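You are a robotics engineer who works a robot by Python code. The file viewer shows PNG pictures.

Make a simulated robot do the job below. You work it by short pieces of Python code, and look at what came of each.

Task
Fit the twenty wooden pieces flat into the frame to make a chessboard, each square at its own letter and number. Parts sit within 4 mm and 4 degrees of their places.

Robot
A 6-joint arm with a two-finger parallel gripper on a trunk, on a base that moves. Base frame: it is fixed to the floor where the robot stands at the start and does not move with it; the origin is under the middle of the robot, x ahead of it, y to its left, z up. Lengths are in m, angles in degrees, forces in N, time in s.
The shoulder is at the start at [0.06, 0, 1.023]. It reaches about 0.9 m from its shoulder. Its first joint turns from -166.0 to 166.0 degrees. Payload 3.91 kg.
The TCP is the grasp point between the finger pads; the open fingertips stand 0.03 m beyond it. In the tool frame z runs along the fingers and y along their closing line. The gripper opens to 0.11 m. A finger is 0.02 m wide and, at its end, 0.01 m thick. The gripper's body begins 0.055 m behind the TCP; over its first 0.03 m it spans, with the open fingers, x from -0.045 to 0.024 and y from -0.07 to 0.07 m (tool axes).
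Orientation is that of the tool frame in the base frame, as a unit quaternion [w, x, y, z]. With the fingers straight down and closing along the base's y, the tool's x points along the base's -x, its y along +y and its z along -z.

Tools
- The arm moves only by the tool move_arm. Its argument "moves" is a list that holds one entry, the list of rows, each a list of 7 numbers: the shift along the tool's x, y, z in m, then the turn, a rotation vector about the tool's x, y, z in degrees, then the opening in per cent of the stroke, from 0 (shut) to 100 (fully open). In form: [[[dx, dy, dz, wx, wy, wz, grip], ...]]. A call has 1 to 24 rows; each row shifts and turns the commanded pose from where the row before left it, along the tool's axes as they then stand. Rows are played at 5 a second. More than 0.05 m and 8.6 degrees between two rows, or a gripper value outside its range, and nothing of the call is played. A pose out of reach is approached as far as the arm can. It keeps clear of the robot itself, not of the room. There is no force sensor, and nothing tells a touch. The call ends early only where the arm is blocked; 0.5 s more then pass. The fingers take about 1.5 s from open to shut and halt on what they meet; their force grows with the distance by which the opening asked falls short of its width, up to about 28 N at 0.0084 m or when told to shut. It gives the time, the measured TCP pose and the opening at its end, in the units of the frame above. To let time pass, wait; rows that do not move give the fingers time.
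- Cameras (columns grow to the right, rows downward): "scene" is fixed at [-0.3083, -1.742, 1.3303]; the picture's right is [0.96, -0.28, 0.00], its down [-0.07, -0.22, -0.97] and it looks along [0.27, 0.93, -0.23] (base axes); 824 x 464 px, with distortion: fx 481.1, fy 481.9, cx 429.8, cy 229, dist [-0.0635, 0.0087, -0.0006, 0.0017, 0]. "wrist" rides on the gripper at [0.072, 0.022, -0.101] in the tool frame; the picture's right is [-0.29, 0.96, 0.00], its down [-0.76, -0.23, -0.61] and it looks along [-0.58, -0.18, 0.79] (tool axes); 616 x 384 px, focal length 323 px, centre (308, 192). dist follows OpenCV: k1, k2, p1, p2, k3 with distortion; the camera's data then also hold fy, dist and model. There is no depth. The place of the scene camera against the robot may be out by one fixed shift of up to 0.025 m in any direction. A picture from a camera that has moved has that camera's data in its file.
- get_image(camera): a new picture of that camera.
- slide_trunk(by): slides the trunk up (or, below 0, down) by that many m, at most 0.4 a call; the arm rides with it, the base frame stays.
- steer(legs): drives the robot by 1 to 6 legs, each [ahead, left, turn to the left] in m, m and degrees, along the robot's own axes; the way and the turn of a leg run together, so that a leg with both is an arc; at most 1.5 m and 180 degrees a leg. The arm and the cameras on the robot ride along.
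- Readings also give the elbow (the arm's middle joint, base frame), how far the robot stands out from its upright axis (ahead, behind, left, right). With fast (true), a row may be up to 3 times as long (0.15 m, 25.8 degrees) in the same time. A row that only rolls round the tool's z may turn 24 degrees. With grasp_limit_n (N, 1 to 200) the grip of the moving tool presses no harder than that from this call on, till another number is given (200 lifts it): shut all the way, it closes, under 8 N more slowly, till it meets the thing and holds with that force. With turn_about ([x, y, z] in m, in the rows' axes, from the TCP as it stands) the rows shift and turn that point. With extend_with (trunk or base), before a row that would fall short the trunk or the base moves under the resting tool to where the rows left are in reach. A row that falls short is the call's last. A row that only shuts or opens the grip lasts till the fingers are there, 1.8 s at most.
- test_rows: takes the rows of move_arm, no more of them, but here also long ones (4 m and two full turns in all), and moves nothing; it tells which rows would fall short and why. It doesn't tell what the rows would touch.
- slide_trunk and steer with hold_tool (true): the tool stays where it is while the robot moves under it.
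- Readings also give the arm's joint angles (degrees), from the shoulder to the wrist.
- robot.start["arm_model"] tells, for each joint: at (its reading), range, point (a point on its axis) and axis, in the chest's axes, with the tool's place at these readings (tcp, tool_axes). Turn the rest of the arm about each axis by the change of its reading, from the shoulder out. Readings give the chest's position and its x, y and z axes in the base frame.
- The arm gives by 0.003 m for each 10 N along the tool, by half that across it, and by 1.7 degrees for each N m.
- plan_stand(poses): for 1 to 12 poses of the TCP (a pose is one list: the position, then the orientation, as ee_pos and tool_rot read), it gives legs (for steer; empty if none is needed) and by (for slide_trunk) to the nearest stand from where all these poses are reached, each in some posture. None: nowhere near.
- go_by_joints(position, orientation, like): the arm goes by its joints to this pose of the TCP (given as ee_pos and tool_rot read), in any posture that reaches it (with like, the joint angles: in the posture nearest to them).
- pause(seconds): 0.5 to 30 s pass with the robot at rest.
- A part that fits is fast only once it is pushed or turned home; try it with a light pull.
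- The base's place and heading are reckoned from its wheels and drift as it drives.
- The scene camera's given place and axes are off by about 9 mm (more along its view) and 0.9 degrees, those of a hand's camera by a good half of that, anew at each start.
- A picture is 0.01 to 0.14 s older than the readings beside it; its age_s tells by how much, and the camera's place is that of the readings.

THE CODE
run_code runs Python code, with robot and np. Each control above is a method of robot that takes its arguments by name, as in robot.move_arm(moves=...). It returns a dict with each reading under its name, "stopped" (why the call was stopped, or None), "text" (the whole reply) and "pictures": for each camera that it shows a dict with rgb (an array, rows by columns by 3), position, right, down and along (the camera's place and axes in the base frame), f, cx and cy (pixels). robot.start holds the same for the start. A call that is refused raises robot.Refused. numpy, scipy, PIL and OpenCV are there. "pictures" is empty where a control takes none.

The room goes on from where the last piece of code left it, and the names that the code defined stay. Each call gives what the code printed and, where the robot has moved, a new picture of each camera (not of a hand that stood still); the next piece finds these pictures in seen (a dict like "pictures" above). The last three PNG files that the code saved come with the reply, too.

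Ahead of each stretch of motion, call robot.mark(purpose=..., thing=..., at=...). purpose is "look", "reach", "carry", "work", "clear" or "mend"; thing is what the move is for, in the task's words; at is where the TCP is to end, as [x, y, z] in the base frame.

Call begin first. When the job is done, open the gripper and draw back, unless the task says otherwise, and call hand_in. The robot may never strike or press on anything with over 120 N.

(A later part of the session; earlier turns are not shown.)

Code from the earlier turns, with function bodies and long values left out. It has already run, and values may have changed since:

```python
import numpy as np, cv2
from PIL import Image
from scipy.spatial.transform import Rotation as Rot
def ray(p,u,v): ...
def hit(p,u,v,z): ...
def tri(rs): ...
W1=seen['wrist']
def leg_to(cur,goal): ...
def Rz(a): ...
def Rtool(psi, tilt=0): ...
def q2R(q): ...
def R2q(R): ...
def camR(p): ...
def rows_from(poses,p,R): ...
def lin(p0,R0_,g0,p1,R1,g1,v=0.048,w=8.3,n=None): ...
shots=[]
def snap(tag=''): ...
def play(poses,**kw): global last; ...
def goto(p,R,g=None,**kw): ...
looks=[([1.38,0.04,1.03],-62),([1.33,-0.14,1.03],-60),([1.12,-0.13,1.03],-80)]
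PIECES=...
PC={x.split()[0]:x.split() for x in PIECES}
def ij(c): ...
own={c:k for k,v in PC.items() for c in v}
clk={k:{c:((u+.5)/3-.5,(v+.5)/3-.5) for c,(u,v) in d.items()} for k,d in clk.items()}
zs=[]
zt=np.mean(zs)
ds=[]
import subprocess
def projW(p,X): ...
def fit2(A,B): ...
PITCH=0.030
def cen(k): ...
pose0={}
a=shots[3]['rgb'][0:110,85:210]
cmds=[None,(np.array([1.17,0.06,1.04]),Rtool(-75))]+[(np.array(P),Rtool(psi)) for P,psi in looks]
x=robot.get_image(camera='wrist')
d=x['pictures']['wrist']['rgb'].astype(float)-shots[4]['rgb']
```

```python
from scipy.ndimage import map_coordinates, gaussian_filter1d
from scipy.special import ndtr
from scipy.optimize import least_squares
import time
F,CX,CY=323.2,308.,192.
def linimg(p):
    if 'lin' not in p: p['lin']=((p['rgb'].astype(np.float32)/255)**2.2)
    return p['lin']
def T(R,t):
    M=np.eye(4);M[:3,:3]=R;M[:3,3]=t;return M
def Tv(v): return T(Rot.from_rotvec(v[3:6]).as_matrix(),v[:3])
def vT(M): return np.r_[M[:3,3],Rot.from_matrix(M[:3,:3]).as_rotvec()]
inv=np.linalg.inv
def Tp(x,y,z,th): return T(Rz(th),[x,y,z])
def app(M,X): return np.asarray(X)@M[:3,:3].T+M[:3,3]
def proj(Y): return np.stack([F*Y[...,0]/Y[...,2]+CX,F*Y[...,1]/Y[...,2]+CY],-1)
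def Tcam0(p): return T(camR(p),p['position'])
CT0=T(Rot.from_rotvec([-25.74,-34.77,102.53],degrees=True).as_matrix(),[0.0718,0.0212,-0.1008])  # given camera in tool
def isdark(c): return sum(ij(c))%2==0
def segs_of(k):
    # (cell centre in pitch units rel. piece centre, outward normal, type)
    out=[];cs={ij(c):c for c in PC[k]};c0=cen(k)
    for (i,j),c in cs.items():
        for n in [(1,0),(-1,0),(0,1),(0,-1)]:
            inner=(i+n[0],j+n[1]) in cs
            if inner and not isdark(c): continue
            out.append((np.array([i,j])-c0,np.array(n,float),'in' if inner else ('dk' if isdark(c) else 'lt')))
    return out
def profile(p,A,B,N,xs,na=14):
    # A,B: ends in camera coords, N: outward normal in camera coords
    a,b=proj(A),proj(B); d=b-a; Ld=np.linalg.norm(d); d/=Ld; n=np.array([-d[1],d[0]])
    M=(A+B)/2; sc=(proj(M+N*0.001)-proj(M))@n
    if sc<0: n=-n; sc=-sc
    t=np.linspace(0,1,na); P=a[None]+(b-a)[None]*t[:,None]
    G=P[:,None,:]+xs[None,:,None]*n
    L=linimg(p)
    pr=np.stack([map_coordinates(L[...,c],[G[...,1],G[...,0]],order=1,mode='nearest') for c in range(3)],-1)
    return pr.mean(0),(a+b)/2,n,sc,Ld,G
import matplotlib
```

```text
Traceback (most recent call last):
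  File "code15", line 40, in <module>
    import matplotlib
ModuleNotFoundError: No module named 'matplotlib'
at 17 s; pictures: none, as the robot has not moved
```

```python
BODY=np.array([[0,384],[10,372],[46,325],[70,286],[100,280],[520,190],[572,180],[608,208],[616,208],[616,384]],np.int32)
def finger_pts(g,sgn):
    y0=g/2
    P=[]
    for z,th,hw in [(0.031,0.011,0.0112),(0.004,0.012,0.0112),(0.002,0.019,0.012),(-0.055,0.028,0.014)]:
        for x in(-hw,hw):
            for y in(y0-0.0007,y0+th): P.append([x,sgn*y,z])
    return np.array(P)
CT=CT0.copy()
def gmask(p,g=None,dil=2):
    if g is None: g=p['read']['grip_width']
    m=np.zeros((384,616),np.uint8); cv2.fillPoly(m,[BODY],1)
    for sg in(-1,1):
        P=finger_pts(g,sg)
        for a in range(3):
            uv=proj(app(inv(CT),P[4*a:4*a+8]))
            cv2.fillConvexPoly(m,cv2.convexHull(np.round(uv).astype(np.int32)),1)
    m=cv2.dilate(m,np.ones((2*dil+1,2*dil+1),np.uint8))
    m[:1]=1;m[:,:1]=1;m[:,-1:]=1
    return m
def getmask(p):
    if 'mask' not in p: p['mask']=gmask(p)
    return p['mask']
def cmaps(p):
    if 'cm' not in p:
        a=p['rgb'].astype(np.float32); r_,g_,b_=a[...,0],a[...,1],a[...,2]
        lt=np.clip((g_-150)/60,0,1)*np.clip((r_-b_)/20,0,1)
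        br=np.clip((r_/(g_+1)-1.3)/0.3,0,1)*np.clip((r_-55)/25,0,1)
        p['cm']=(lt,br)
    return p['cm']
ring=np.array([(a,b) for d in(0.0125,0.0112) for t in np.linspace(-1,1,5) for a,b in[(d,t*d),(-d,t*d),(t*d,d),(t*d,-d)]])
def coarse(p,Tc,k,Tpc,rng=0.008,ra=6,step=0.001):
    # Tc camera pose, Tpc piece pose (world); returns improved piece pose, score, visible fraction
    lt,br=cmaps(p); m=getmask(p); c0=cen(k)
    pts=[];dk=[]
    for c in PC[k]:
        pts.append(ring+(np.array(ij(c))-c0)*PITCH); dk+= [isdark(c)]*len(ring)
    pts=np.vstack(pts);dk=np.array(dk); M=inv(Tc)@Tpc
    g=np.arange(-rng,rng+1e-9,step); D=np.array([(a,b) for a in g for b in g]); best=(-1e9,)
    for th in np.arange(-ra,ra+.1,1.5):
        q=pts@Rz(th)[:2,:2].T; Q=q[None]+D[:,None]
        uv=proj(Q@M[:3,:2].T+M[:3,3]); u=np.clip(np.round(uv[...,0]).astype(int),0,615); v=np.clip(np.round(uv[...,1]).astype(int),0,383)
        vis=m[v,u]==0
        sc=np.where(vis,np.where(dk[None],br[v,u],lt[v,u]),0.7).mean(1)
        i=sc.argmax()
        if sc[i]>best[0]: best=(sc[i],th,D[i],vis[i].mean())
    return Tpc@Tp(best[2][0],best[2][1],0,best[1]),best[0],best[3]
def outline(k,inset=0.0005):
    out=[]
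    for c,n,ty in segs_of(k):
        t=np.array([-n[1],n[0]]); o=c*PITCH+n*(PITCH/2-(0 if ty=='in' else inset))
        out.append([np.r_[o-t*PITCH/2,0],np.r_[o+t*PITCH/2,0]])
    return np.array(out)
def draw(p,items,name='a.png',sc=3,crop=None,mask=True):
    im=np.array(Image.fromarray(p['rgb']).resize((616*sc,384*sc),Image.BICUBIC))
    if mask:
        cs,_=cv2.findContours(cv2.resize(getmask(p),None,fx=sc,fy=sc,interpolation=cv2.INTER_NEAREST),cv2.RETR_LIST,cv2.CHAIN_APPROX_SIMPLE); cv2.drawContours(im,cs,-1,(255,0,255),1)
    for M,L,col in items:
        Y=app(M,L)
        for a,b in zip(Y[:,0],Y[:,1]):
            if min(a[2],b[2])<0.02: continue
            a,b=[tuple(np.round(((proj(x)+.5)*sc-.5)*16).astype(int).tolist()) for x in(a,b)]
            cv2.line(im,a,b,col,1,cv2.LINE_AA,4)
    if crop: im=im[crop[1]*sc:crop[3]*sc,crop[0]*sc:crop[2]*sc]
    Image.fromarray(im).save(name)
loc={}
for i in (1,2,3,4):
    p=shots[i];Tc=Tcam0(p);it=[]
    for k in PC:
        P0=Tp(pose0[k][0],pose0[k][1],zt,pose0[k][2])
        P1,sc,vis=coarse(p,Tc,k,P0,rng=0.007)
        if vis>0.4 and sc>0.8: loc[i,k]=P1; it.append((inv(Tc)@P1,outline(k),(0,255,0)))
    print(i,[k for (j,k) in loc if j==i])
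    if i in(2,3): draw(p,it,'t%d.png'%i)
```

```text
1 ['A1', 'E6']
2 ['E6', 'A5']
3 ['B2', 'A3', 'H5']
4 ['H5']
at 17 s; pictures: t2.png, t3.png
```

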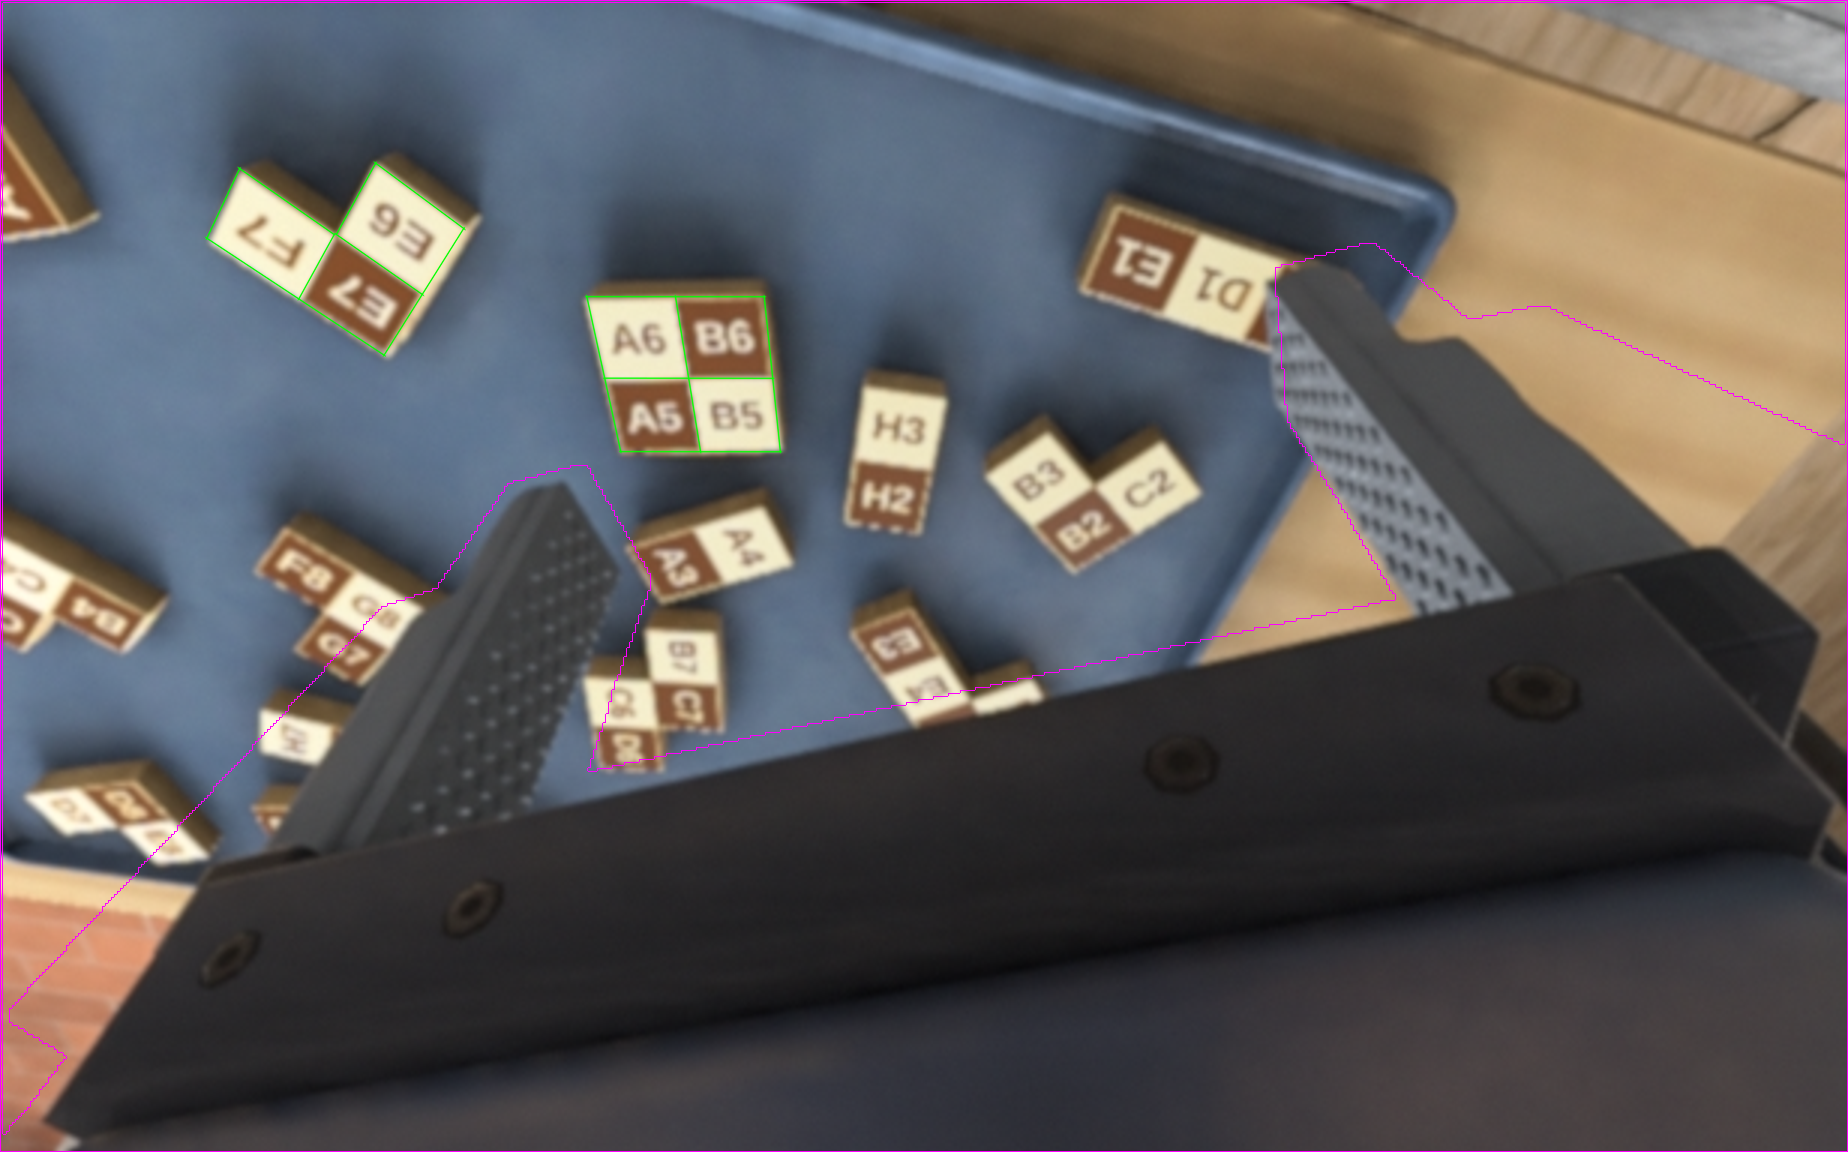

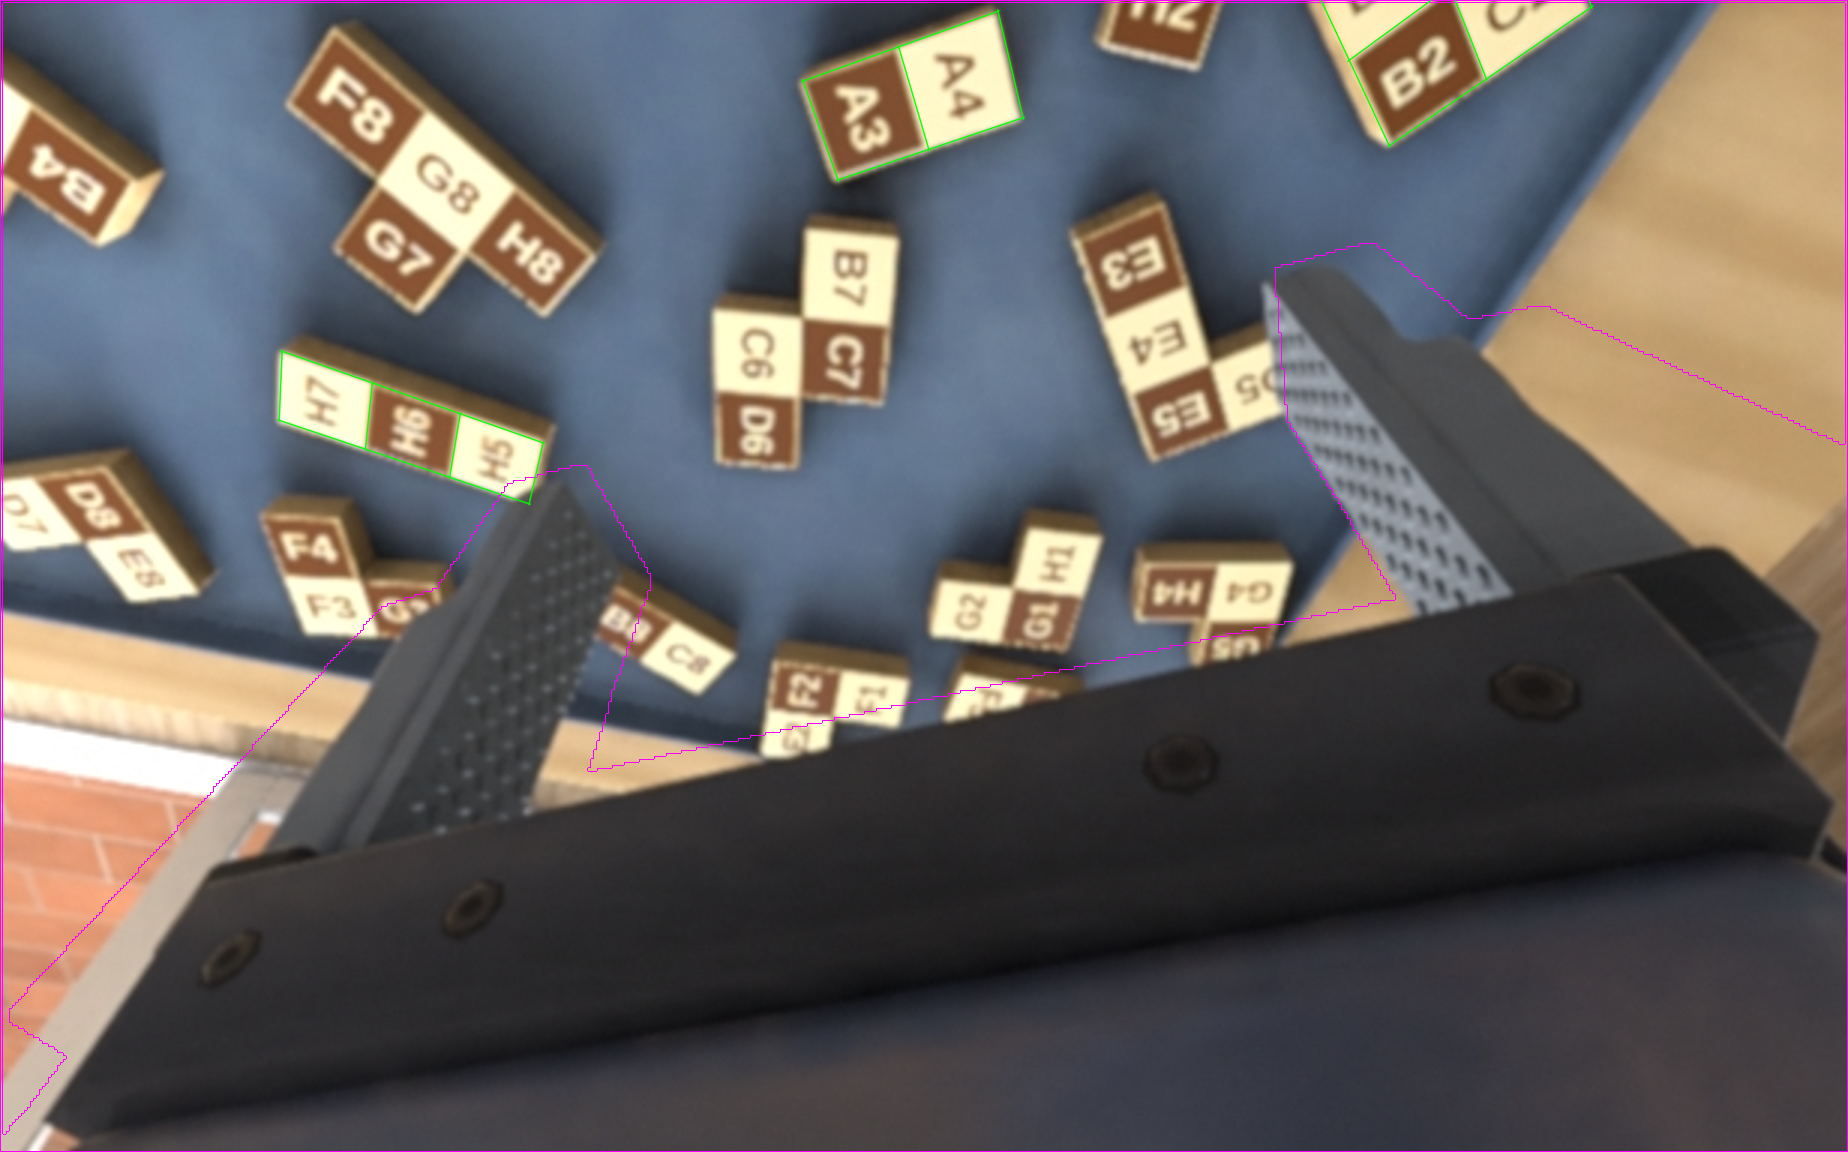

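```python
def cmaps(p):
    if 'cm2' not in p:
        a=p['rgb'].astype(np.float32); r_,g_,b_=a[...,0],a[...,1],a[...,2]
        lt=np.clip((g_-140)/60,0,1)*np.clip((r_-b_)/15,0,1)
        br=np.clip((r_/(g_+1)-1.2)/0.25,0,1)*np.clip((r_-50)/25,0,1)
        p['cm2']=(lt,br)
    return p['cm2']
BODY=np.array([[0,384],[10,372],[46,325],[70,286],[100,283],[520,193],[572,182],[608,208],[616,208],[616,384]],np.int32)
def finger_pts(g,sgn):
    y0=g/2
    P=[]
    for z,th,hw in [(0.0303,0.010,0.0103),(0.006,0.011,0.0103),(0.004,0.017,0.0105),(-0.035,0.018,0.0105)]:
        for x in(-hw,hw):
            for y in(y0-0.0003,y0+th): P.append([x,sgn*y,z])
    return np.array(P)
CT=CT0@Tv([0.0028,0,0,0,0,0])
loc={}
for i in (1,2,3,4):
    p=shots[i];p.pop('mask',None);Tc=Tcam0(p);it=[]
    for k in PC:
        P0=Tp(pose0[k][0],pose0[k][1],zt,pose0[k][2])
        P1,sc,vis=coarse(p,Tc,k,P0,rng=0.007)
        if vis>0.3 and sc>0.68: loc[i,k]=P1; it.append((inv(Tc)@P1,outline(k),(0,255,0)))
        if vis>0.3: print((i,k,round(float(sc),2),round(float(vis),2)),end='')
    print()
    if i in(3,): draw(p,it,'t%d.png'%i)
np.set_printoptions(linewidth=200,suppress=True)
xs=np.arange(-5,5.1,0.5)
for i,k in [(3,'A3'),(4,'F8'),(2,'A5')]:
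    p=shots[i];M=inv(Tcam0(p))@loc[i,k]
    for c,n,ty in segs_of(k):
        t=np.array([-n[1],n[0]]); o=c*PITCH+n*PITCH/2
        A,B=app(M,[np.r_[o-t*0.011,0],np.r_[o+t*0.011,0]])
        pr,mid,nn,sc,Ld,G=profile(p,A,B,M[:3,:2]@n,xs)
        print(i,k,ty,'%.2f'%sc,(pr[:,1]*100).round().astype(int))
```

```text
(1, 'A1', 0.94, 1.0)(1, 'E6', 0.93, 1.0)(1, 'A5', 0.73, 0.35)(1, 'B2', 0.86, 0.58)(1, 'C1', 0.78, 0.42)(1, 'A3', 0.66, 0.94)(1, 'F8', 0.71, 0.38)(1, 'B4', 0.71, 0.85)
(2, 'E6', 0.98, 1.0)(2, 'A5', 0.93, 1.0)(2, 'H2', 0.82, 1.0)(2, 'B2', 0.81, 1.0)(2, 'C1', 0.83, 0.69)(2, 'A3', 0.8, 1.0)(2, 'B7', 0.74, 0.96)(2, 'E3', 0.71, 0.48)(2, 'F8', 0.76, 0.53)(2, 'D7', 0.81, 1.0)(2, 'B4', 0.73, 0.51)
(3, 'B2', 0.85, 0.57)(3, 'A3', 0.93, 1.0)(3, 'B7', 0.89, 1.0)(3, 'E3', 0.86, 0.89)(3, 'F8', 0.9, 1.0)(3, 'H5', 0.91, 0.93)(3, 'D7', 0.91, 0.9)(3, 'F4', 0.83, 0.75)(3, 'A7', 0.78, 0.4)(3, 'F1', 0.76, 0.78)(3, 'G1', 0.87, 1.0)(3, 'H4', 0.75, 0.8)
(4, 'A3', 0.86, 0.72)(4, 'B7', 0.82, 0.47)(4, 'F8', 0.82, 0.97)(4, 'H5', 0.91, 1.0)(4, 'D7', 0.88, 0.98)(4, 'F4', 0.73, 0.63)(4, 'A7', 0.77, 0.31)(4, 'G1', 0.82, 0.45)(4, 'D2', 0.87, 0.71)(4, 'B4', 0.84, 1.0)
3 A3 dk 1.15 [10  8  8  8 10 14 20 29 38 42 40 32 22 13  7  4  3  3  3  3  3]
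3 A3 dk 1.30 [ 8  8 10 14 20 25 29 29 26 21 15 11  8  6  4  3  3  3  3  3  3]
3 A3 in 1.13 [ 7  7  7  7  8  8 10 15 23 35 50 65 79 88 93 94 95 95 95 95 95]
3 A3 dk 1.10 [ 7  7  8 10 15 22 30 37 39 35 27 19 13 10  8  8  9  9  9 10 10]
3 A3 lt 1.16 [95 95 95 94 91 84 72 57 41 28 18 13 10 10 10 10 10 11 11 11 12]
3 A3 lt 1.32 [95 95 95 95 95 95 93 89 80 68 53 38 27 18 13 10  7  5  4  3  2]
3 A3 lt 1.16 [94 94 94 94 94 91 85 75 60 44 29 18 11  8  6  6  6  7  7  7  8]
4 F8 in 0.98 [15 11  8  7  7  7  7  9 14 22 35 50 63 73 79 82 82 82 82 80 78]
4 F8 dk 1.04 [ 8  7  8  9 13 18 22 24 23 19 14 11  9  7  6  5  5  4  4  4  4]
4 F8 dk 1.15 [ 7  7  7  9 12 16 20 22 21 17 12  9  6  4  3  3  2  2  2  2  2]
4 F8 dk 1.03 [ 6  6  6  7  9 13 19 27 32 33 28 20 13  7  5  4  4  4  4  4  5]
4 F8 lt 1.12 [82 83 83 82 79 72 62 48 34 21 13  8  5  4  3  2  2  2  2  2  2]
4 F8 dk 0.88 [16 12 10  9 10 13 18 22 24 23 20 16 12 11 10 11 11 12 12 13 14]
4 F8 in 0.93 [17 12  9  7  7  7  9 12 21 33 47 60 72 78 81 82 82 82 81 78 74]
4 F8 dk 1.09 [ 7  7  9 11 15 19 21 20 17 13  9  7  5  4  4  4  4  4  4  5  5]
4 F8 dk 0.98 [ 7  7  7  7  7  9 13 19 27 33 34 30 23 16 11  8  8  8  8  8  8]
4 F8 dk 0.88 [11  9  8  8  9 13 17 22 23 22 18 13  9  7  6  6  6  6  7  7  7]
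4 F8 dk 0.93 [15 12  9  8  9 11 14 18 19 19 16 12  9  8  7  7  6  6  5  4  3]
4 F8 in 1.01 [ 7  7  7  7  7  9 13 21 34 49 63 73 80 82 83 82 82 82 82 82 82]
4 F8 dk 0.91 [ 7  7  7  7  8 11 16 22 28 29 26 20 13  9  6  5  5  5  6  6  6]
2 A5 in 0.91 [17 13 11  9  8  8  9 12 19 29 43 58 70 78 82 84 85 84 83 81 76]
2 A5 dk 0.90 [12 10  9  9 10 13 18 23 26 25 22 18 14 12 12 12 13 13 13 14 14]
2 A5 in 0.87 [ 8  8  8  8  9 11 18 27 41 57 68 78 82 84 85 85 85 85 85 85 85]
2 A5 dk 0.78 [ 8  7  7  7  8  9 13 18 22 26 23 19 14  9  7  6  6  6  6  7  7]
2 A5 lt 0.95 [81 83 84 85 85 85 82 77 68 56 42 29 20 14 12 11 11 11 12 12 12]
2 A5 lt 0.98 [85 85 85 84 81 74 65 51 38 26 16 13 10  9  9  8  8  7  6  5  4]
2 A5 lt 0.92 [76 79 81 82 83 81 78 71 61 47 33 22 14  9  7  5  5  5  5  5  5]
2 A5 lt 0.79 [84 84 83 83 83 82 75 69 55 40 28 15 10  5  4  4  4  4  4  4  4]
2 A5 dk 0.97 [10  8  8  9 11 15 20 23 23 20 16 12  8  6  5  4  3  3  3  3  3]
2 A5 in 0.96 [19 14 10  9  8  8  8 10 15 24 36 51 64 75 81 84 85 85 84 83 82]
2 A5 dk 0.98 [ 7  7  7  8  9 13 18 22 25 23 20 15 12 10  9  9  9  8  7  6  5]
2 A5 in 0.87 [ 8  8  8  8  8  8 10 13 22 33 49 63 73 81 82 84 84 84 83 83 84]
at 17 s; pictures: t3.png
```

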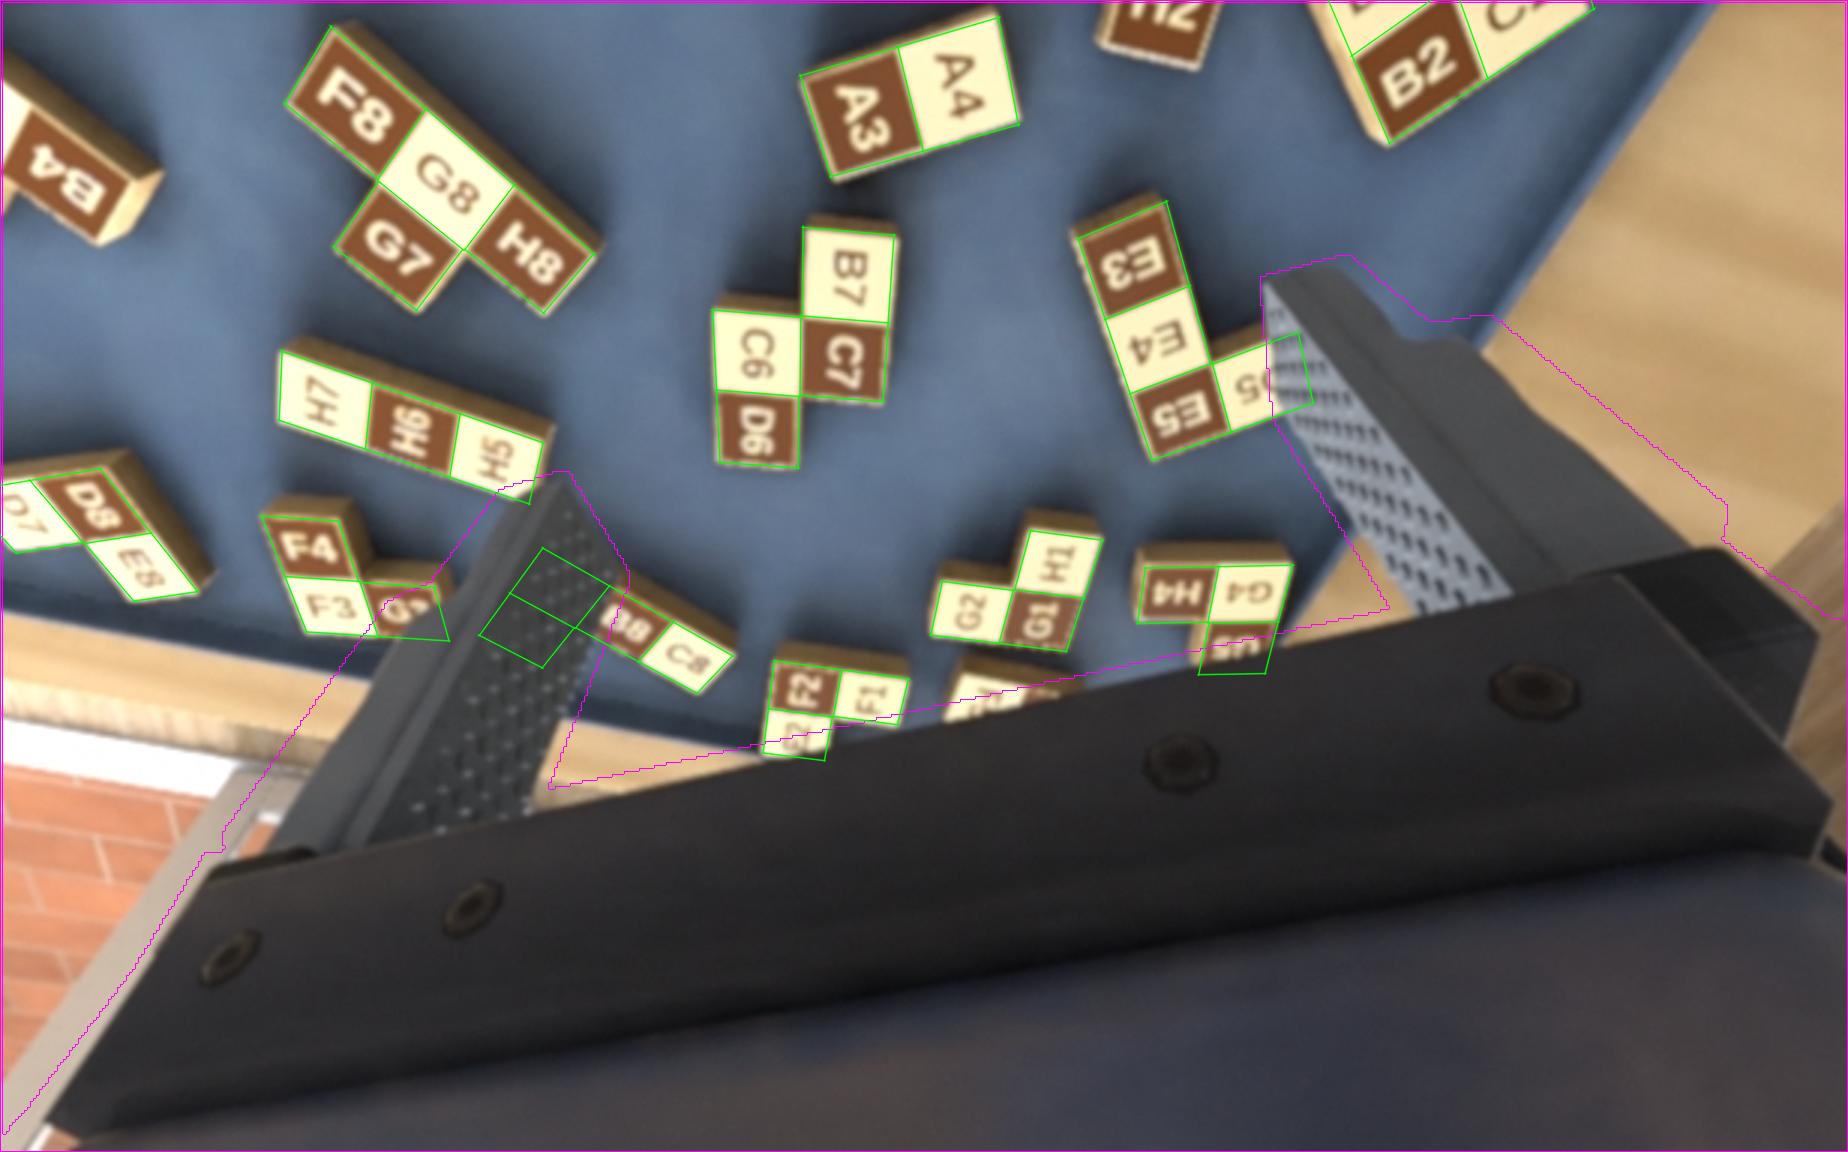

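```python
SIG=1.15
XS=np.arange(-7,7.01,0.5)
def fit_prof(pr,ty,sc,rng,light=None,half=3.0):
    ss=np.arange(-rng,rng+1e-6,0.1); X=XS[None,:]-ss[:,None]
    Wt=np.clip(half+0.5-np.abs(X),0,1)
    if ty=='dk':
        w=0.8*sc; a=ndtr((X+w/2)/SIG); b=ndtr((X-w/2)/SIG); Bm=np.stack([1-a,b,a-b],-1)
    else:
        a=ndtr(X/SIG); Bm=np.stack([1-a,a],-1)
    H=np.einsum('sx,sxi,sxj->sij',Wt,Bm,Bm); g=np.einsum('sx,sxi,xc->sic',Wt,Bm,pr)
    lam=0.03
    if ty=='dk':
        H[:,2,2]+=lam; g[:,2]+=lam*0.75*light
    co=np.linalg.solve(H,g); res=((np.einsum('sxi,sic->sxc',Bm,co)-pr[None])**2).sum(-1); e=(res*Wt).sum(1)/Wt.sum(1)
    if ty=='dk':
        e+=lam*((co[:,2]-0.75*light)**2).sum(-1)/Wt.sum(1)
        con=np.linalg.norm(co[:,2]-co[:,0],axis=1)*0.4*(co[:,2,1]>co[:,0,1]+0.15)*(co[:,0,1]<0.3*light[1])
    elif ty=='in': con=np.linalg.norm(co[:,1]-co[:,0],axis=1)*(co[:,1,1]>co[:,0,1])
    elif ty=='lt': con=np.linalg.norm(co[:,1]-co[:,0],axis=1)*(co[:,1,1]<co[:,0,1])*(co[:,0,1]>0.75*light[1])
    else: con=np.linalg.norm(co[:,1]-co[:,0],axis=1)
    q=np.sqrt(e+1e-5)/(con+1e-6); i=q.argmin()
    if i==0 or i==len(ss)-1: return None
    d=q[i-1]**2-2*q[i]**2+q[i+1]**2
    s0=ss[i]+(0.1*0.5*(q[i-1]**2-q[i+1]**2)/d if d>0 and q[i-1]<10 and q[i+1]<10 else 0)
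    return s0,q[i],con[i],co[i]
EO={'in':0.0,'lt':0.0005,'dk':0.0009}
TY={'in':0,'lt':1,'dk':2}
def lightcol(p,M,k):
    L=linimg(p);m=getmask(p);c0=cen(k);v=[]
    for c in PC[k]:
        if not isdark(c):
            uv=proj(app(M,np.c_[ring*0.92+(np.array(ij(c))-c0)*PITCH,np.zeros(len(ring))])).round().astype(int)
            for u_,v_ in uv:
                if 0<=u_<616 and 0<=v_<384 and not m[v_,u_]: v.append(L[v_,u_])
    return np.median(v,0) if len(v)>4 else np.array([0.9,0.8,0.55])
def meas_piece(p,M,k,rng=2.5,types=('in','lt','dk'),extra=None,skip=None):
    # M piece->camera. rows: cell x,y (pitch units), nx,ny, type, t, u,v, sigma
    out=[];m=getmask(p) if extra is None else (getmask(p)|extra);light=lightcol(p,M,k)
    for c,n,ty in segs_of(k):
        if ty not in types: continue
        if skip and skip(c,n,ty): continue
        t=np.array([-n[1],n[0]]); o=c*PITCH+n*(PITCH/2-EO[ty])
        for t0,t1 in[(-0.012,0),(0,0.012)]:
            A,B=app(M,[np.r_[o+t*t0,0],np.r_[o+t*t1,0]])
            if min(A[2],B[2])<0.03: continue
            pr,mid,nn,sc,Ld,G=profile(p,A,B,M[:3,:2]@n,XS,na=16)
            g=G[:,np.abs(XS)<=2.5].round().astype(int)
            if g[...,0].min()<1 or g[...,0].max()>614 or g[...,1].min()<1 or g[...,1].max()>382 or m[g[...,1],g[...,0]].any(): continue
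            f=fit_prof(pr,ty,sc,rng,light,half=min(3.0,max(2.2,3.2*sc)))
            if f is None or f[1]>0.09 or f[2]<0.18: continue
            sg={'in':0.08,'lt':0.1,'dk':0.13}[ty]+2.0*f[1]+0.02/f[2]
            out.append([*c,*n,TY[ty],(t0+t1)/2,*(mid+nn*f[0]),sg])
    return np.array(out).reshape(-1,9)
def line_res(M,P,Tn,N,uv):
    # signed pixel distance of uv from the projected line through P along Tn (positive along N)
    a=proj(app(M,P)); b=proj(app(M,P+Tn*0.003)); d=b-a; d/=np.linalg.norm(d,axis=1)[:,None]
    return (uv[:,0]-a[:,0])*d[:,1]-(uv[:,1]-a[:,1])*d[:,0]
def piece_res(M,ob,pitch=None,eo=None):
    if pitch is None: pitch=PITCH
    if eo is None: eo=np.array([EO['in'],EO['lt'],EO['dk']])
    n=ob[:,2:4];t=np.c_[-n[:,1],n[:,0]];z=np.zeros(len(ob))
    P=ob[:,:2]*pitch+n*(pitch/2-eo[ob[:,4].astype(int)])[:,None]+t*ob[:,5:6]
    return line_res(M,np.c_[P,z],np.c_[t,z],None,ob[:,6:8])
def refine3(p,Tc,k,P,its=(3,2,1.5),**kw):
    for rng in its:
        ob=meas_piece(p,inv(Tc)@P,k,rng,**kw)
        if len(ob)<5: return P,ob,9
        f=lambda x: np.r_[piece_res(inv(Tc)@P@Tp(x[0]/1e3,x[1]/1e3,0,x[2]),ob)/ob[:,8],x/5]
        x=least_squares(f,np.zeros(3),loss='soft_l1').x; P=P@Tp(x[0]/1e3,x[1]/1e3,0,x[2])
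    return P,ob,piece_res(inv(Tc)@P,ob).std()
t0=time.time();OB={}
for (i,k),P in loc.items():
    P,ob,e=refine3(shots[i],Tcam0(shots[i]),k,P)
    print((i,k,len(ob),round(float(e),2)),end='')
    if len(ob)>=6: OB[i,k]=ob
print(time.time()-t0)
keys=[k for k in PC if any(kk==k for _,kk in OB)]; sh=[1,2,3,4]
def unpack(x):
    dM=Tv(np.r_[x[:3]/1e3,np.radians(x[3:6])]); z=zt+x[6]/1e3; pitch=0.03+x[7]/1e4; eo=x[8:11]/1e3
    Ds={i:Tv(np.r_[x[11+6*a:14+6*a]/1e3,np.radians(x[14+6*a:17+6*a])]) for a,i in enumerate(sh)}
    o=11+6*len(sh); Ps={k:Tp(pose0[k][0]+x[o+3*a]/1e3,pose0[k][1]+x[o+3*a+1]/1e3,z,pose0[k][2]+x[o+3*a+2]) for a,k in enumerate(keys)}
    return dM,z,pitch,eo,Ds,Ps
TC0={i:Tcam0(shots[i]) for i in sh}
def resid(x):
    dM,z,pitch,eo,Ds,Ps=unpack(x); C={i:inv(TC0[i]@Ds[i]@dM) for i in sh}
    R=[piece_res(C[i]@Ps[k],ob,pitch,eo)/ob[:,8] for (i,k),ob in OB.items()]
    return np.concatenate(R+[x[:3]/3,x[3:6]/0.4,(x[11:35].reshape(-1,6)/[.7,.7,.7,.1,.1,.1]).ravel(),x[35:]/30])
x0=np.zeros(11+6*len(sh)+3*len(keys));x0[8:11]=[0,.5,.9]
sol=least_squares(resid,x0,loss='soft_l1',max_nfev=25);x=sol.x
cov=inv(sol.jac.T@sol.jac);sd=np.sqrt(np.diag(cov))
print('mount',x[:6].round(2),sd[:6].round(2));print('z,pitch,eo',zt+x[6]/1e3,30+x[7]/10,x[8:11].round(3),sd[6:11].round(2));print(x[11:35].reshape(-1,6).round(2))
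dM,z_,pitch_,eo_,Ds,Ps=unpack(x)
rr=np.concatenate([np.c_[piece_res(inv(TC0[i]@Ds[i]@dM)@Ps[k],ob,pitch_,eo_),ob[:,4],ob[:,8]] for (i,k),ob in OB.items()])
for t in range(3): m=rr[:,1]==t; print(t,m.sum(),rr[m,0].std().round(3),np.median(np.abs(rr[m,0])).round(3),rr[m,2].mean().round(3))
print(time.time()-t0)
```

```text
(1, 'A1', 20, 0.08)(1, 'E6', 20, 0.06)(1, 'A5', 8, 0.09)(1, 'B2', 10, 0.2)(1, 'C1', 7, 0.09)(1, 'F8', 9, 0.08)(1, 'B4', 16, 0.27)(2, 'E6', 17, 0.11)(2, 'A5', 24, 0.12)(2, 'H2', 14, 0.09)(2, 'B2', 20, 0.13)(2, 'C1', 12, 0.07)(2, 'A3', 14, 0.07)(2, 'B7', 20, 0.13)(2, 'E3', 10, 0.1)(2, 'F8', 13, 0.14)(2, 'D7', 16, 0.25)(2, 'B4', 6, 0.15)(3, 'B2', 9, 0.13)(3, 'A3', 14, 0.08)(3, 'B7', 26, 0.1)(3, 'E3', 21, 0.15)(3, 'F8', 26, 0.23)(3, 'H5', 18, 0.2)(3, 'D7', 14, 0.32)(3, 'F4', 12, 0.25)(3, 'A7', 10, 0.13)(3, 'F1', 12, 0.07)(3, 'G1', 20, 0.15)(3, 'H4', 14, 0.12)(4, 'A3', 8, 0.16)(4, 'B7', 11, 0.19)(4, 'F8', 24, 0.14)(4, 'H5', 20, 0.18)(4, 'D7', 17, 0.09)(4, 'F4', 10, 0.07)(4, 'A7', 4, 9.0)(4, 'G1', 8, 0.14)(4, 'D2', 13, 0.08)(4, 'B4', 26, 0.06)7.374311923980713
mount [0.44 1.45 1.1  0.32 0.26 0.48] [2.22 2.91 3.02 0.08 0.14 0.18]
z,pitch,eo 0.8176230618460877 29.969541801924944 [0.093 0.473 0.816] [3.54 1.1  0.02 0.02 0.03]
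[[ 0.24 -0.16  0.13 -0.02 -0.03 -0.01]
 [-0.28  0.75 -0.53 -0.01  0.01 -0.06]
 [ 0.59 -0.47  0.11  0.07  0.02  0.07]
 [-0.47  0.11  0.25 -0.02  0.02  0.02]]
0 136 0.104 0.063 0.137
1 220 0.103 0.053 0.15
2 233 0.133 0.074 0.286
22.716618537902832
at 17 s; pictures: none, as the robot has not moved
```

```python
def zoom(p,box,sc,name,gam=1.0,grid=10,pts=None):
    x0,y0,x1,y1=box; a=p['rgb'][y0:y1,x0:x1].astype(np.float32)/255
    a=(np.clip(a,0,1)**gam*255).astype(np.uint8)
    im=cv2.resize(a,None,fx=sc,fy=sc,interpolation=cv2.INTER_CUBIC)
    if grid:
        for u in range((x0//grid+1)*grid,x1,grid):
            X=int((u-x0+.5)*sc); cv2.line(im,(X,0),(X,10),(255,0,0),1); cv2.putText(im,str(u),(X-14,24),0,0.45,(255,0,0),1)
            for v in range((y0//grid+1)*grid,y1,grid): cv2.circle(im,(X,int((v-y0+.5)*sc)),1,(255,0,0),-1)
        for v in range((y0//grid+1)*grid,y1,grid):
            Y=int((v-y0+.5)*sc); cv2.putText(im,str(v),(0,Y+4),0,0.45,(255,0,0),1)
    if pts is not None:
        for u,v in pts: cv2.drawMarker(im,(int(round((u-x0+.5)*sc)),int(round((v-y0+.5)*sc))),(0,255,0),cv2.MARKER_CROSS,12,1)
    if name: Image.fromarray(im).save(name)
    return im
CT=CT0@dM
tips=np.array([[x_,y_,0.03] for y_ in(-0.055,0.055) for x_ in(0.01,-0.01)])
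print(proj(app(inv(CT),tips)))
a=zoom(shots[0],(130,145,220,275),8,None,0.7,pts=proj(app(inv(CT),tips)));b=zoom(W1,(405,75,495,205),8,None,0.9,pts=proj(app(inv(CT),tips)))
Image.fromarray(np.hstack([a,b])).save('a.png')
a=zoom(shots[2],(130,145,220,275),8,None,0.7);b=zoom(shots[3],(405,75,495,205),8,None,0.9)
Image.fromarray(np.hstack([a,b])).save('b.png')
```

```text
[[188.57144933 159.78898921]
 [208.6291779  192.13213424]
 [426.84112328  91.46380023]
 [430.45912345 133.47664422]]
at 17 s; pictures: a.png, b.png
```

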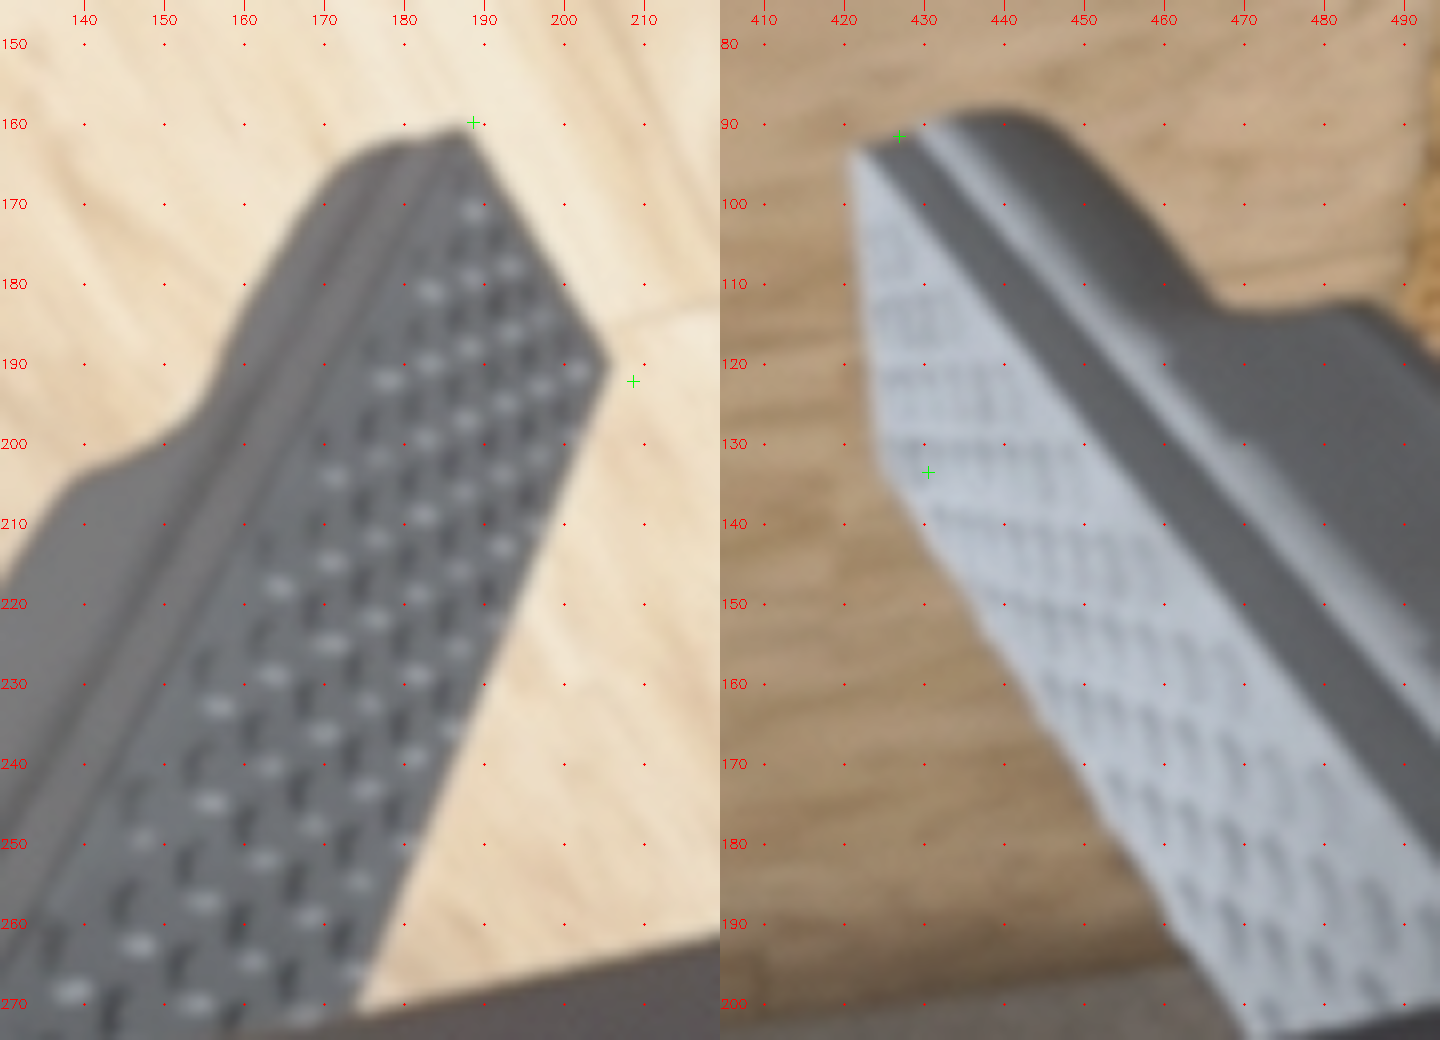

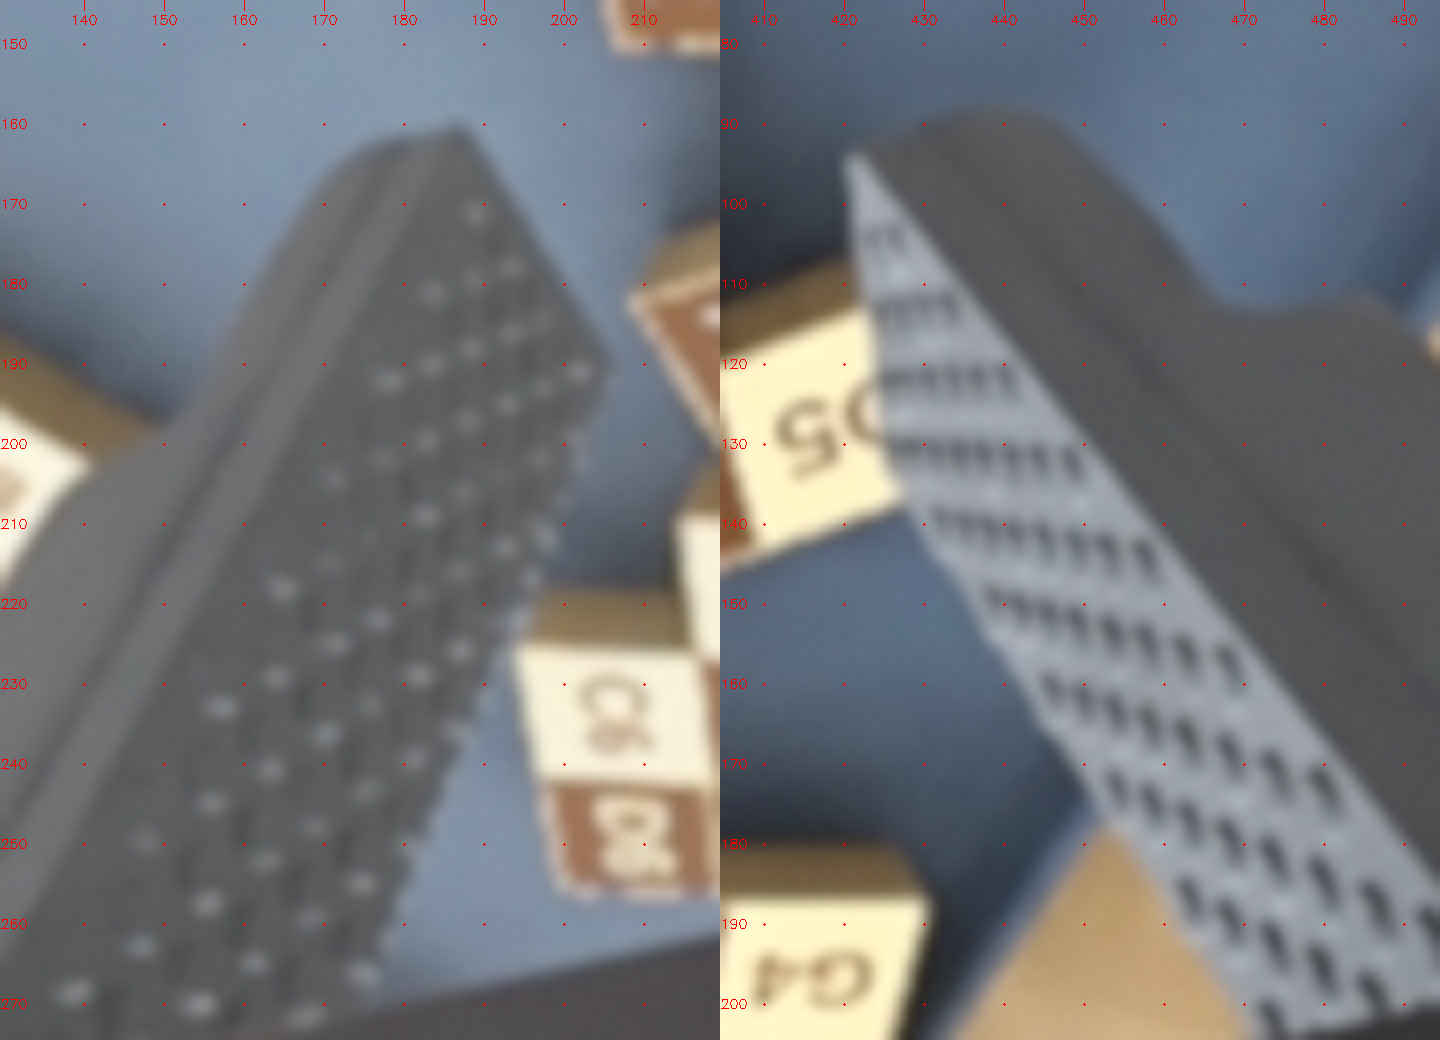

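```python
tipobs=np.array([(187.4,159.7),(206.2,189.7),(420.7,92.6),(424.3,132.2)])
def f(x):
    C=CT0@Tv(np.r_[x[:3]/1e3,np.radians(xm[3:6]+x[4:7])]); P=np.array([[a*x[3]/1e3,y_,0.03] for y_ in(-0.0552,0.0552) for a in(1,-1)])
    return np.r_[(proj(app(inv(C),P))-tipobs).ravel()/0.3,x[4:7]/[.08,.14,.18]]
xm=x[:6].copy()
so=least_squares(f,[0,0,0,9.5,0,0,0]);print(so.x.round(2),so.fun.round(1))
dM=Tv(np.r_[so.x[:3]/1e3,np.radians(xm[3:6]+so.x[4:7])]);CT=CT0@dM;print(CT.round(4))
def rectify(p,M,x0,y0,x1,y1,res=0.00025):
    X,Y=np.meshgrid(np.arange(x0,x1,res),np.arange(y1,y0,-res)); uv=proj(app(M,np.stack([X,Y,0*X],-1))).astype(np.float32)
    return cv2.remap(p['rgb'],uv[...,0],uv[...,1],cv2.INTER_CUBIC)
# label clicks (frame coords: origin at the board's centre)
def hitT(Tc,u,v,z):
    d=Tc[:3,:3]@np.array([(u-CX)/F,(v-CY)/F,1]); return Tc[:3,3]+d*(z-Tc[2,3])/d[2]
for nm,(i,uv),(j,uv2) in [('1R',(1,(232/3,775/3)),(4,(166/3,498/3))),('5R',(1,(174/3,588/3)),(4,(28/3,170/3))),('Hb',(1,(191/3,803/3)),(4,(116/3,551/3))),('Ht',(0,(482,100)),(1,(8/3,316/3))),('8R',(0,(499,119)),(1,(113/3,395/3)))]:
    rs=[]
    for a,(u,v) in((i,uv),(j,uv2)):
        Tc=Tcam0(shots[a])@dM; d=Tc[:3,:3]@np.array([(u-CX)/F,(v-CY)/F,1]); rs.append((Tc[:3,3],d/np.linalg.norm(d)))
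    print(nm,tri(rs))
Tc=Tcam0(shots[0])@dM
for nm,uv in dict(A=(317,115),B=(340,113),E=(409,106),H=(482,100),n8=(297,136),n2=(309,233),c=(308,124.5),o=(286,107),o2=(517,88)).items(): print(nm,hitT(Tc,*uv,0.812).round(4))
```

```text
[ 2.2   2.29 -1.98  9.54 -0.    0.   -0.04] [-0.1 -0.6  0.1  0.6 -0.4  0.5  0.4 -0.6 -0.   0.  -0.2]
[[-0.2932 -0.761  -0.5787  0.0706]
 [ 0.956  -0.2382 -0.1712  0.0231]
 [-0.0076 -0.6034  0.7974 -0.1038]
 [ 0.      0.      0.      1.    ]]
1R (array([ 0.82059934, -0.22112193,  0.81921929]), [np.float64(0.0012358633384339894), np.float64(0.0012358633384338417)])
5R (array([ 0.85117494, -0.10416595,  0.82111703]), [np.float64(0.00024102085184524947), np.float64(0.00024102085184534412)])
Hb (array([ 0.78840387, -0.24154619,  0.81926121]), [np.float64(5.7711328994712885e-05), np.float64(5.771132899470551e-05)])
Ht (array([0.85186494, 0.01559223, 0.81884359]), [np.float64(0.0013558860949051006), np.float64(0.0013558860949049764)])
8R (array([ 0.87207731, -0.01661493,  0.81981477]), [np.float64(0.00011091898266659054), np.float64(0.00011091898266659279)])
A [0.6473 0.0638 0.812 ]
B [0.6768 0.0565 0.812 ]
E [0.7643 0.0362 0.812 ]
H [0.8546 0.0134 0.812 ]
n8 [0.6118 0.0436 0.812 ]
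n2 [ 0.5676 -0.1369  0.812 ]
c [0.6317 0.0548 0.812 ]
o [0.6127 0.0875 0.812 ]
o2 [0.8967 0.0152 0.812 ]
at 17 s; pictures: none, as the robot has not moved
```

```python
zf=0.8197
LO=0.136
def labpos(side,i,lo=None):
    lo=lo or LO; t=(i-3.5)*PITCH
    return {'T':(t,lo),'B':(t,-lo),'L':(-lo,t),'R':(lo,t)}[side]
A_=[];B_=[]
for i,sd_,n,uv in [(0,'T',0,(317,115)),(0,'T',1,(340,113)),(0,'T',4,(409,106)),(0,'T',7,(482,100)),(0,'L',7,(297,136)),(0,'L',1,(309,233)),(4,'R',0,(166/3,498/3)),(4,'R',4,(28/3,170/3)),(4,'B',7,(116/3,551/3)),(1,'R',7,(113/3,395/3)),(1,'B',5,(62/3,790/3))]:
    A_.append(labpos(sd_,n));B_.append(hitT(Tcam0(shots[i])@dM,*uv,zf)[:2])
t,th=fit2(A_,B_);print(t,th); TF=Tp(*t,zf,th)
print(((np.array(B_)-t)@Rz(th)[:2,:2]-A_).round(4))
ims=[rectify(shots[i],inv(Tcam0(shots[i])@dM)@TF,-.17,-.17,.17,.17,0.0005) for i in(0,1,4)]
for im_ in ims:
    for v in(-.12,.12):
        X=int(round((v+.17)/.0005)); im_[X,::4]=(0,255,255); im_[::4,X]=(0,255,255)
Image.fromarray(np.hstack(ims)).save('a.png')
```

```text
[ 0.7174764  -0.08770189] -13.537509193142535
[[ 0.0014 -0.0018]
 [ 0.0012 -0.002 ]
 [-0.0008 -0.0012]
 [ 0.0006 -0.0023]
 [ 0.0031  0.0018]
 [ 0.0024 -0.0005]
 [-0.0025  0.0004]
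 [-0.003  -0.0001]
 [ 0.0004  0.0034]
 [-0.0024  0.0004]
 [-0.0004  0.0019]]
at 17 s; pictures: none, as the robot has not moved
```

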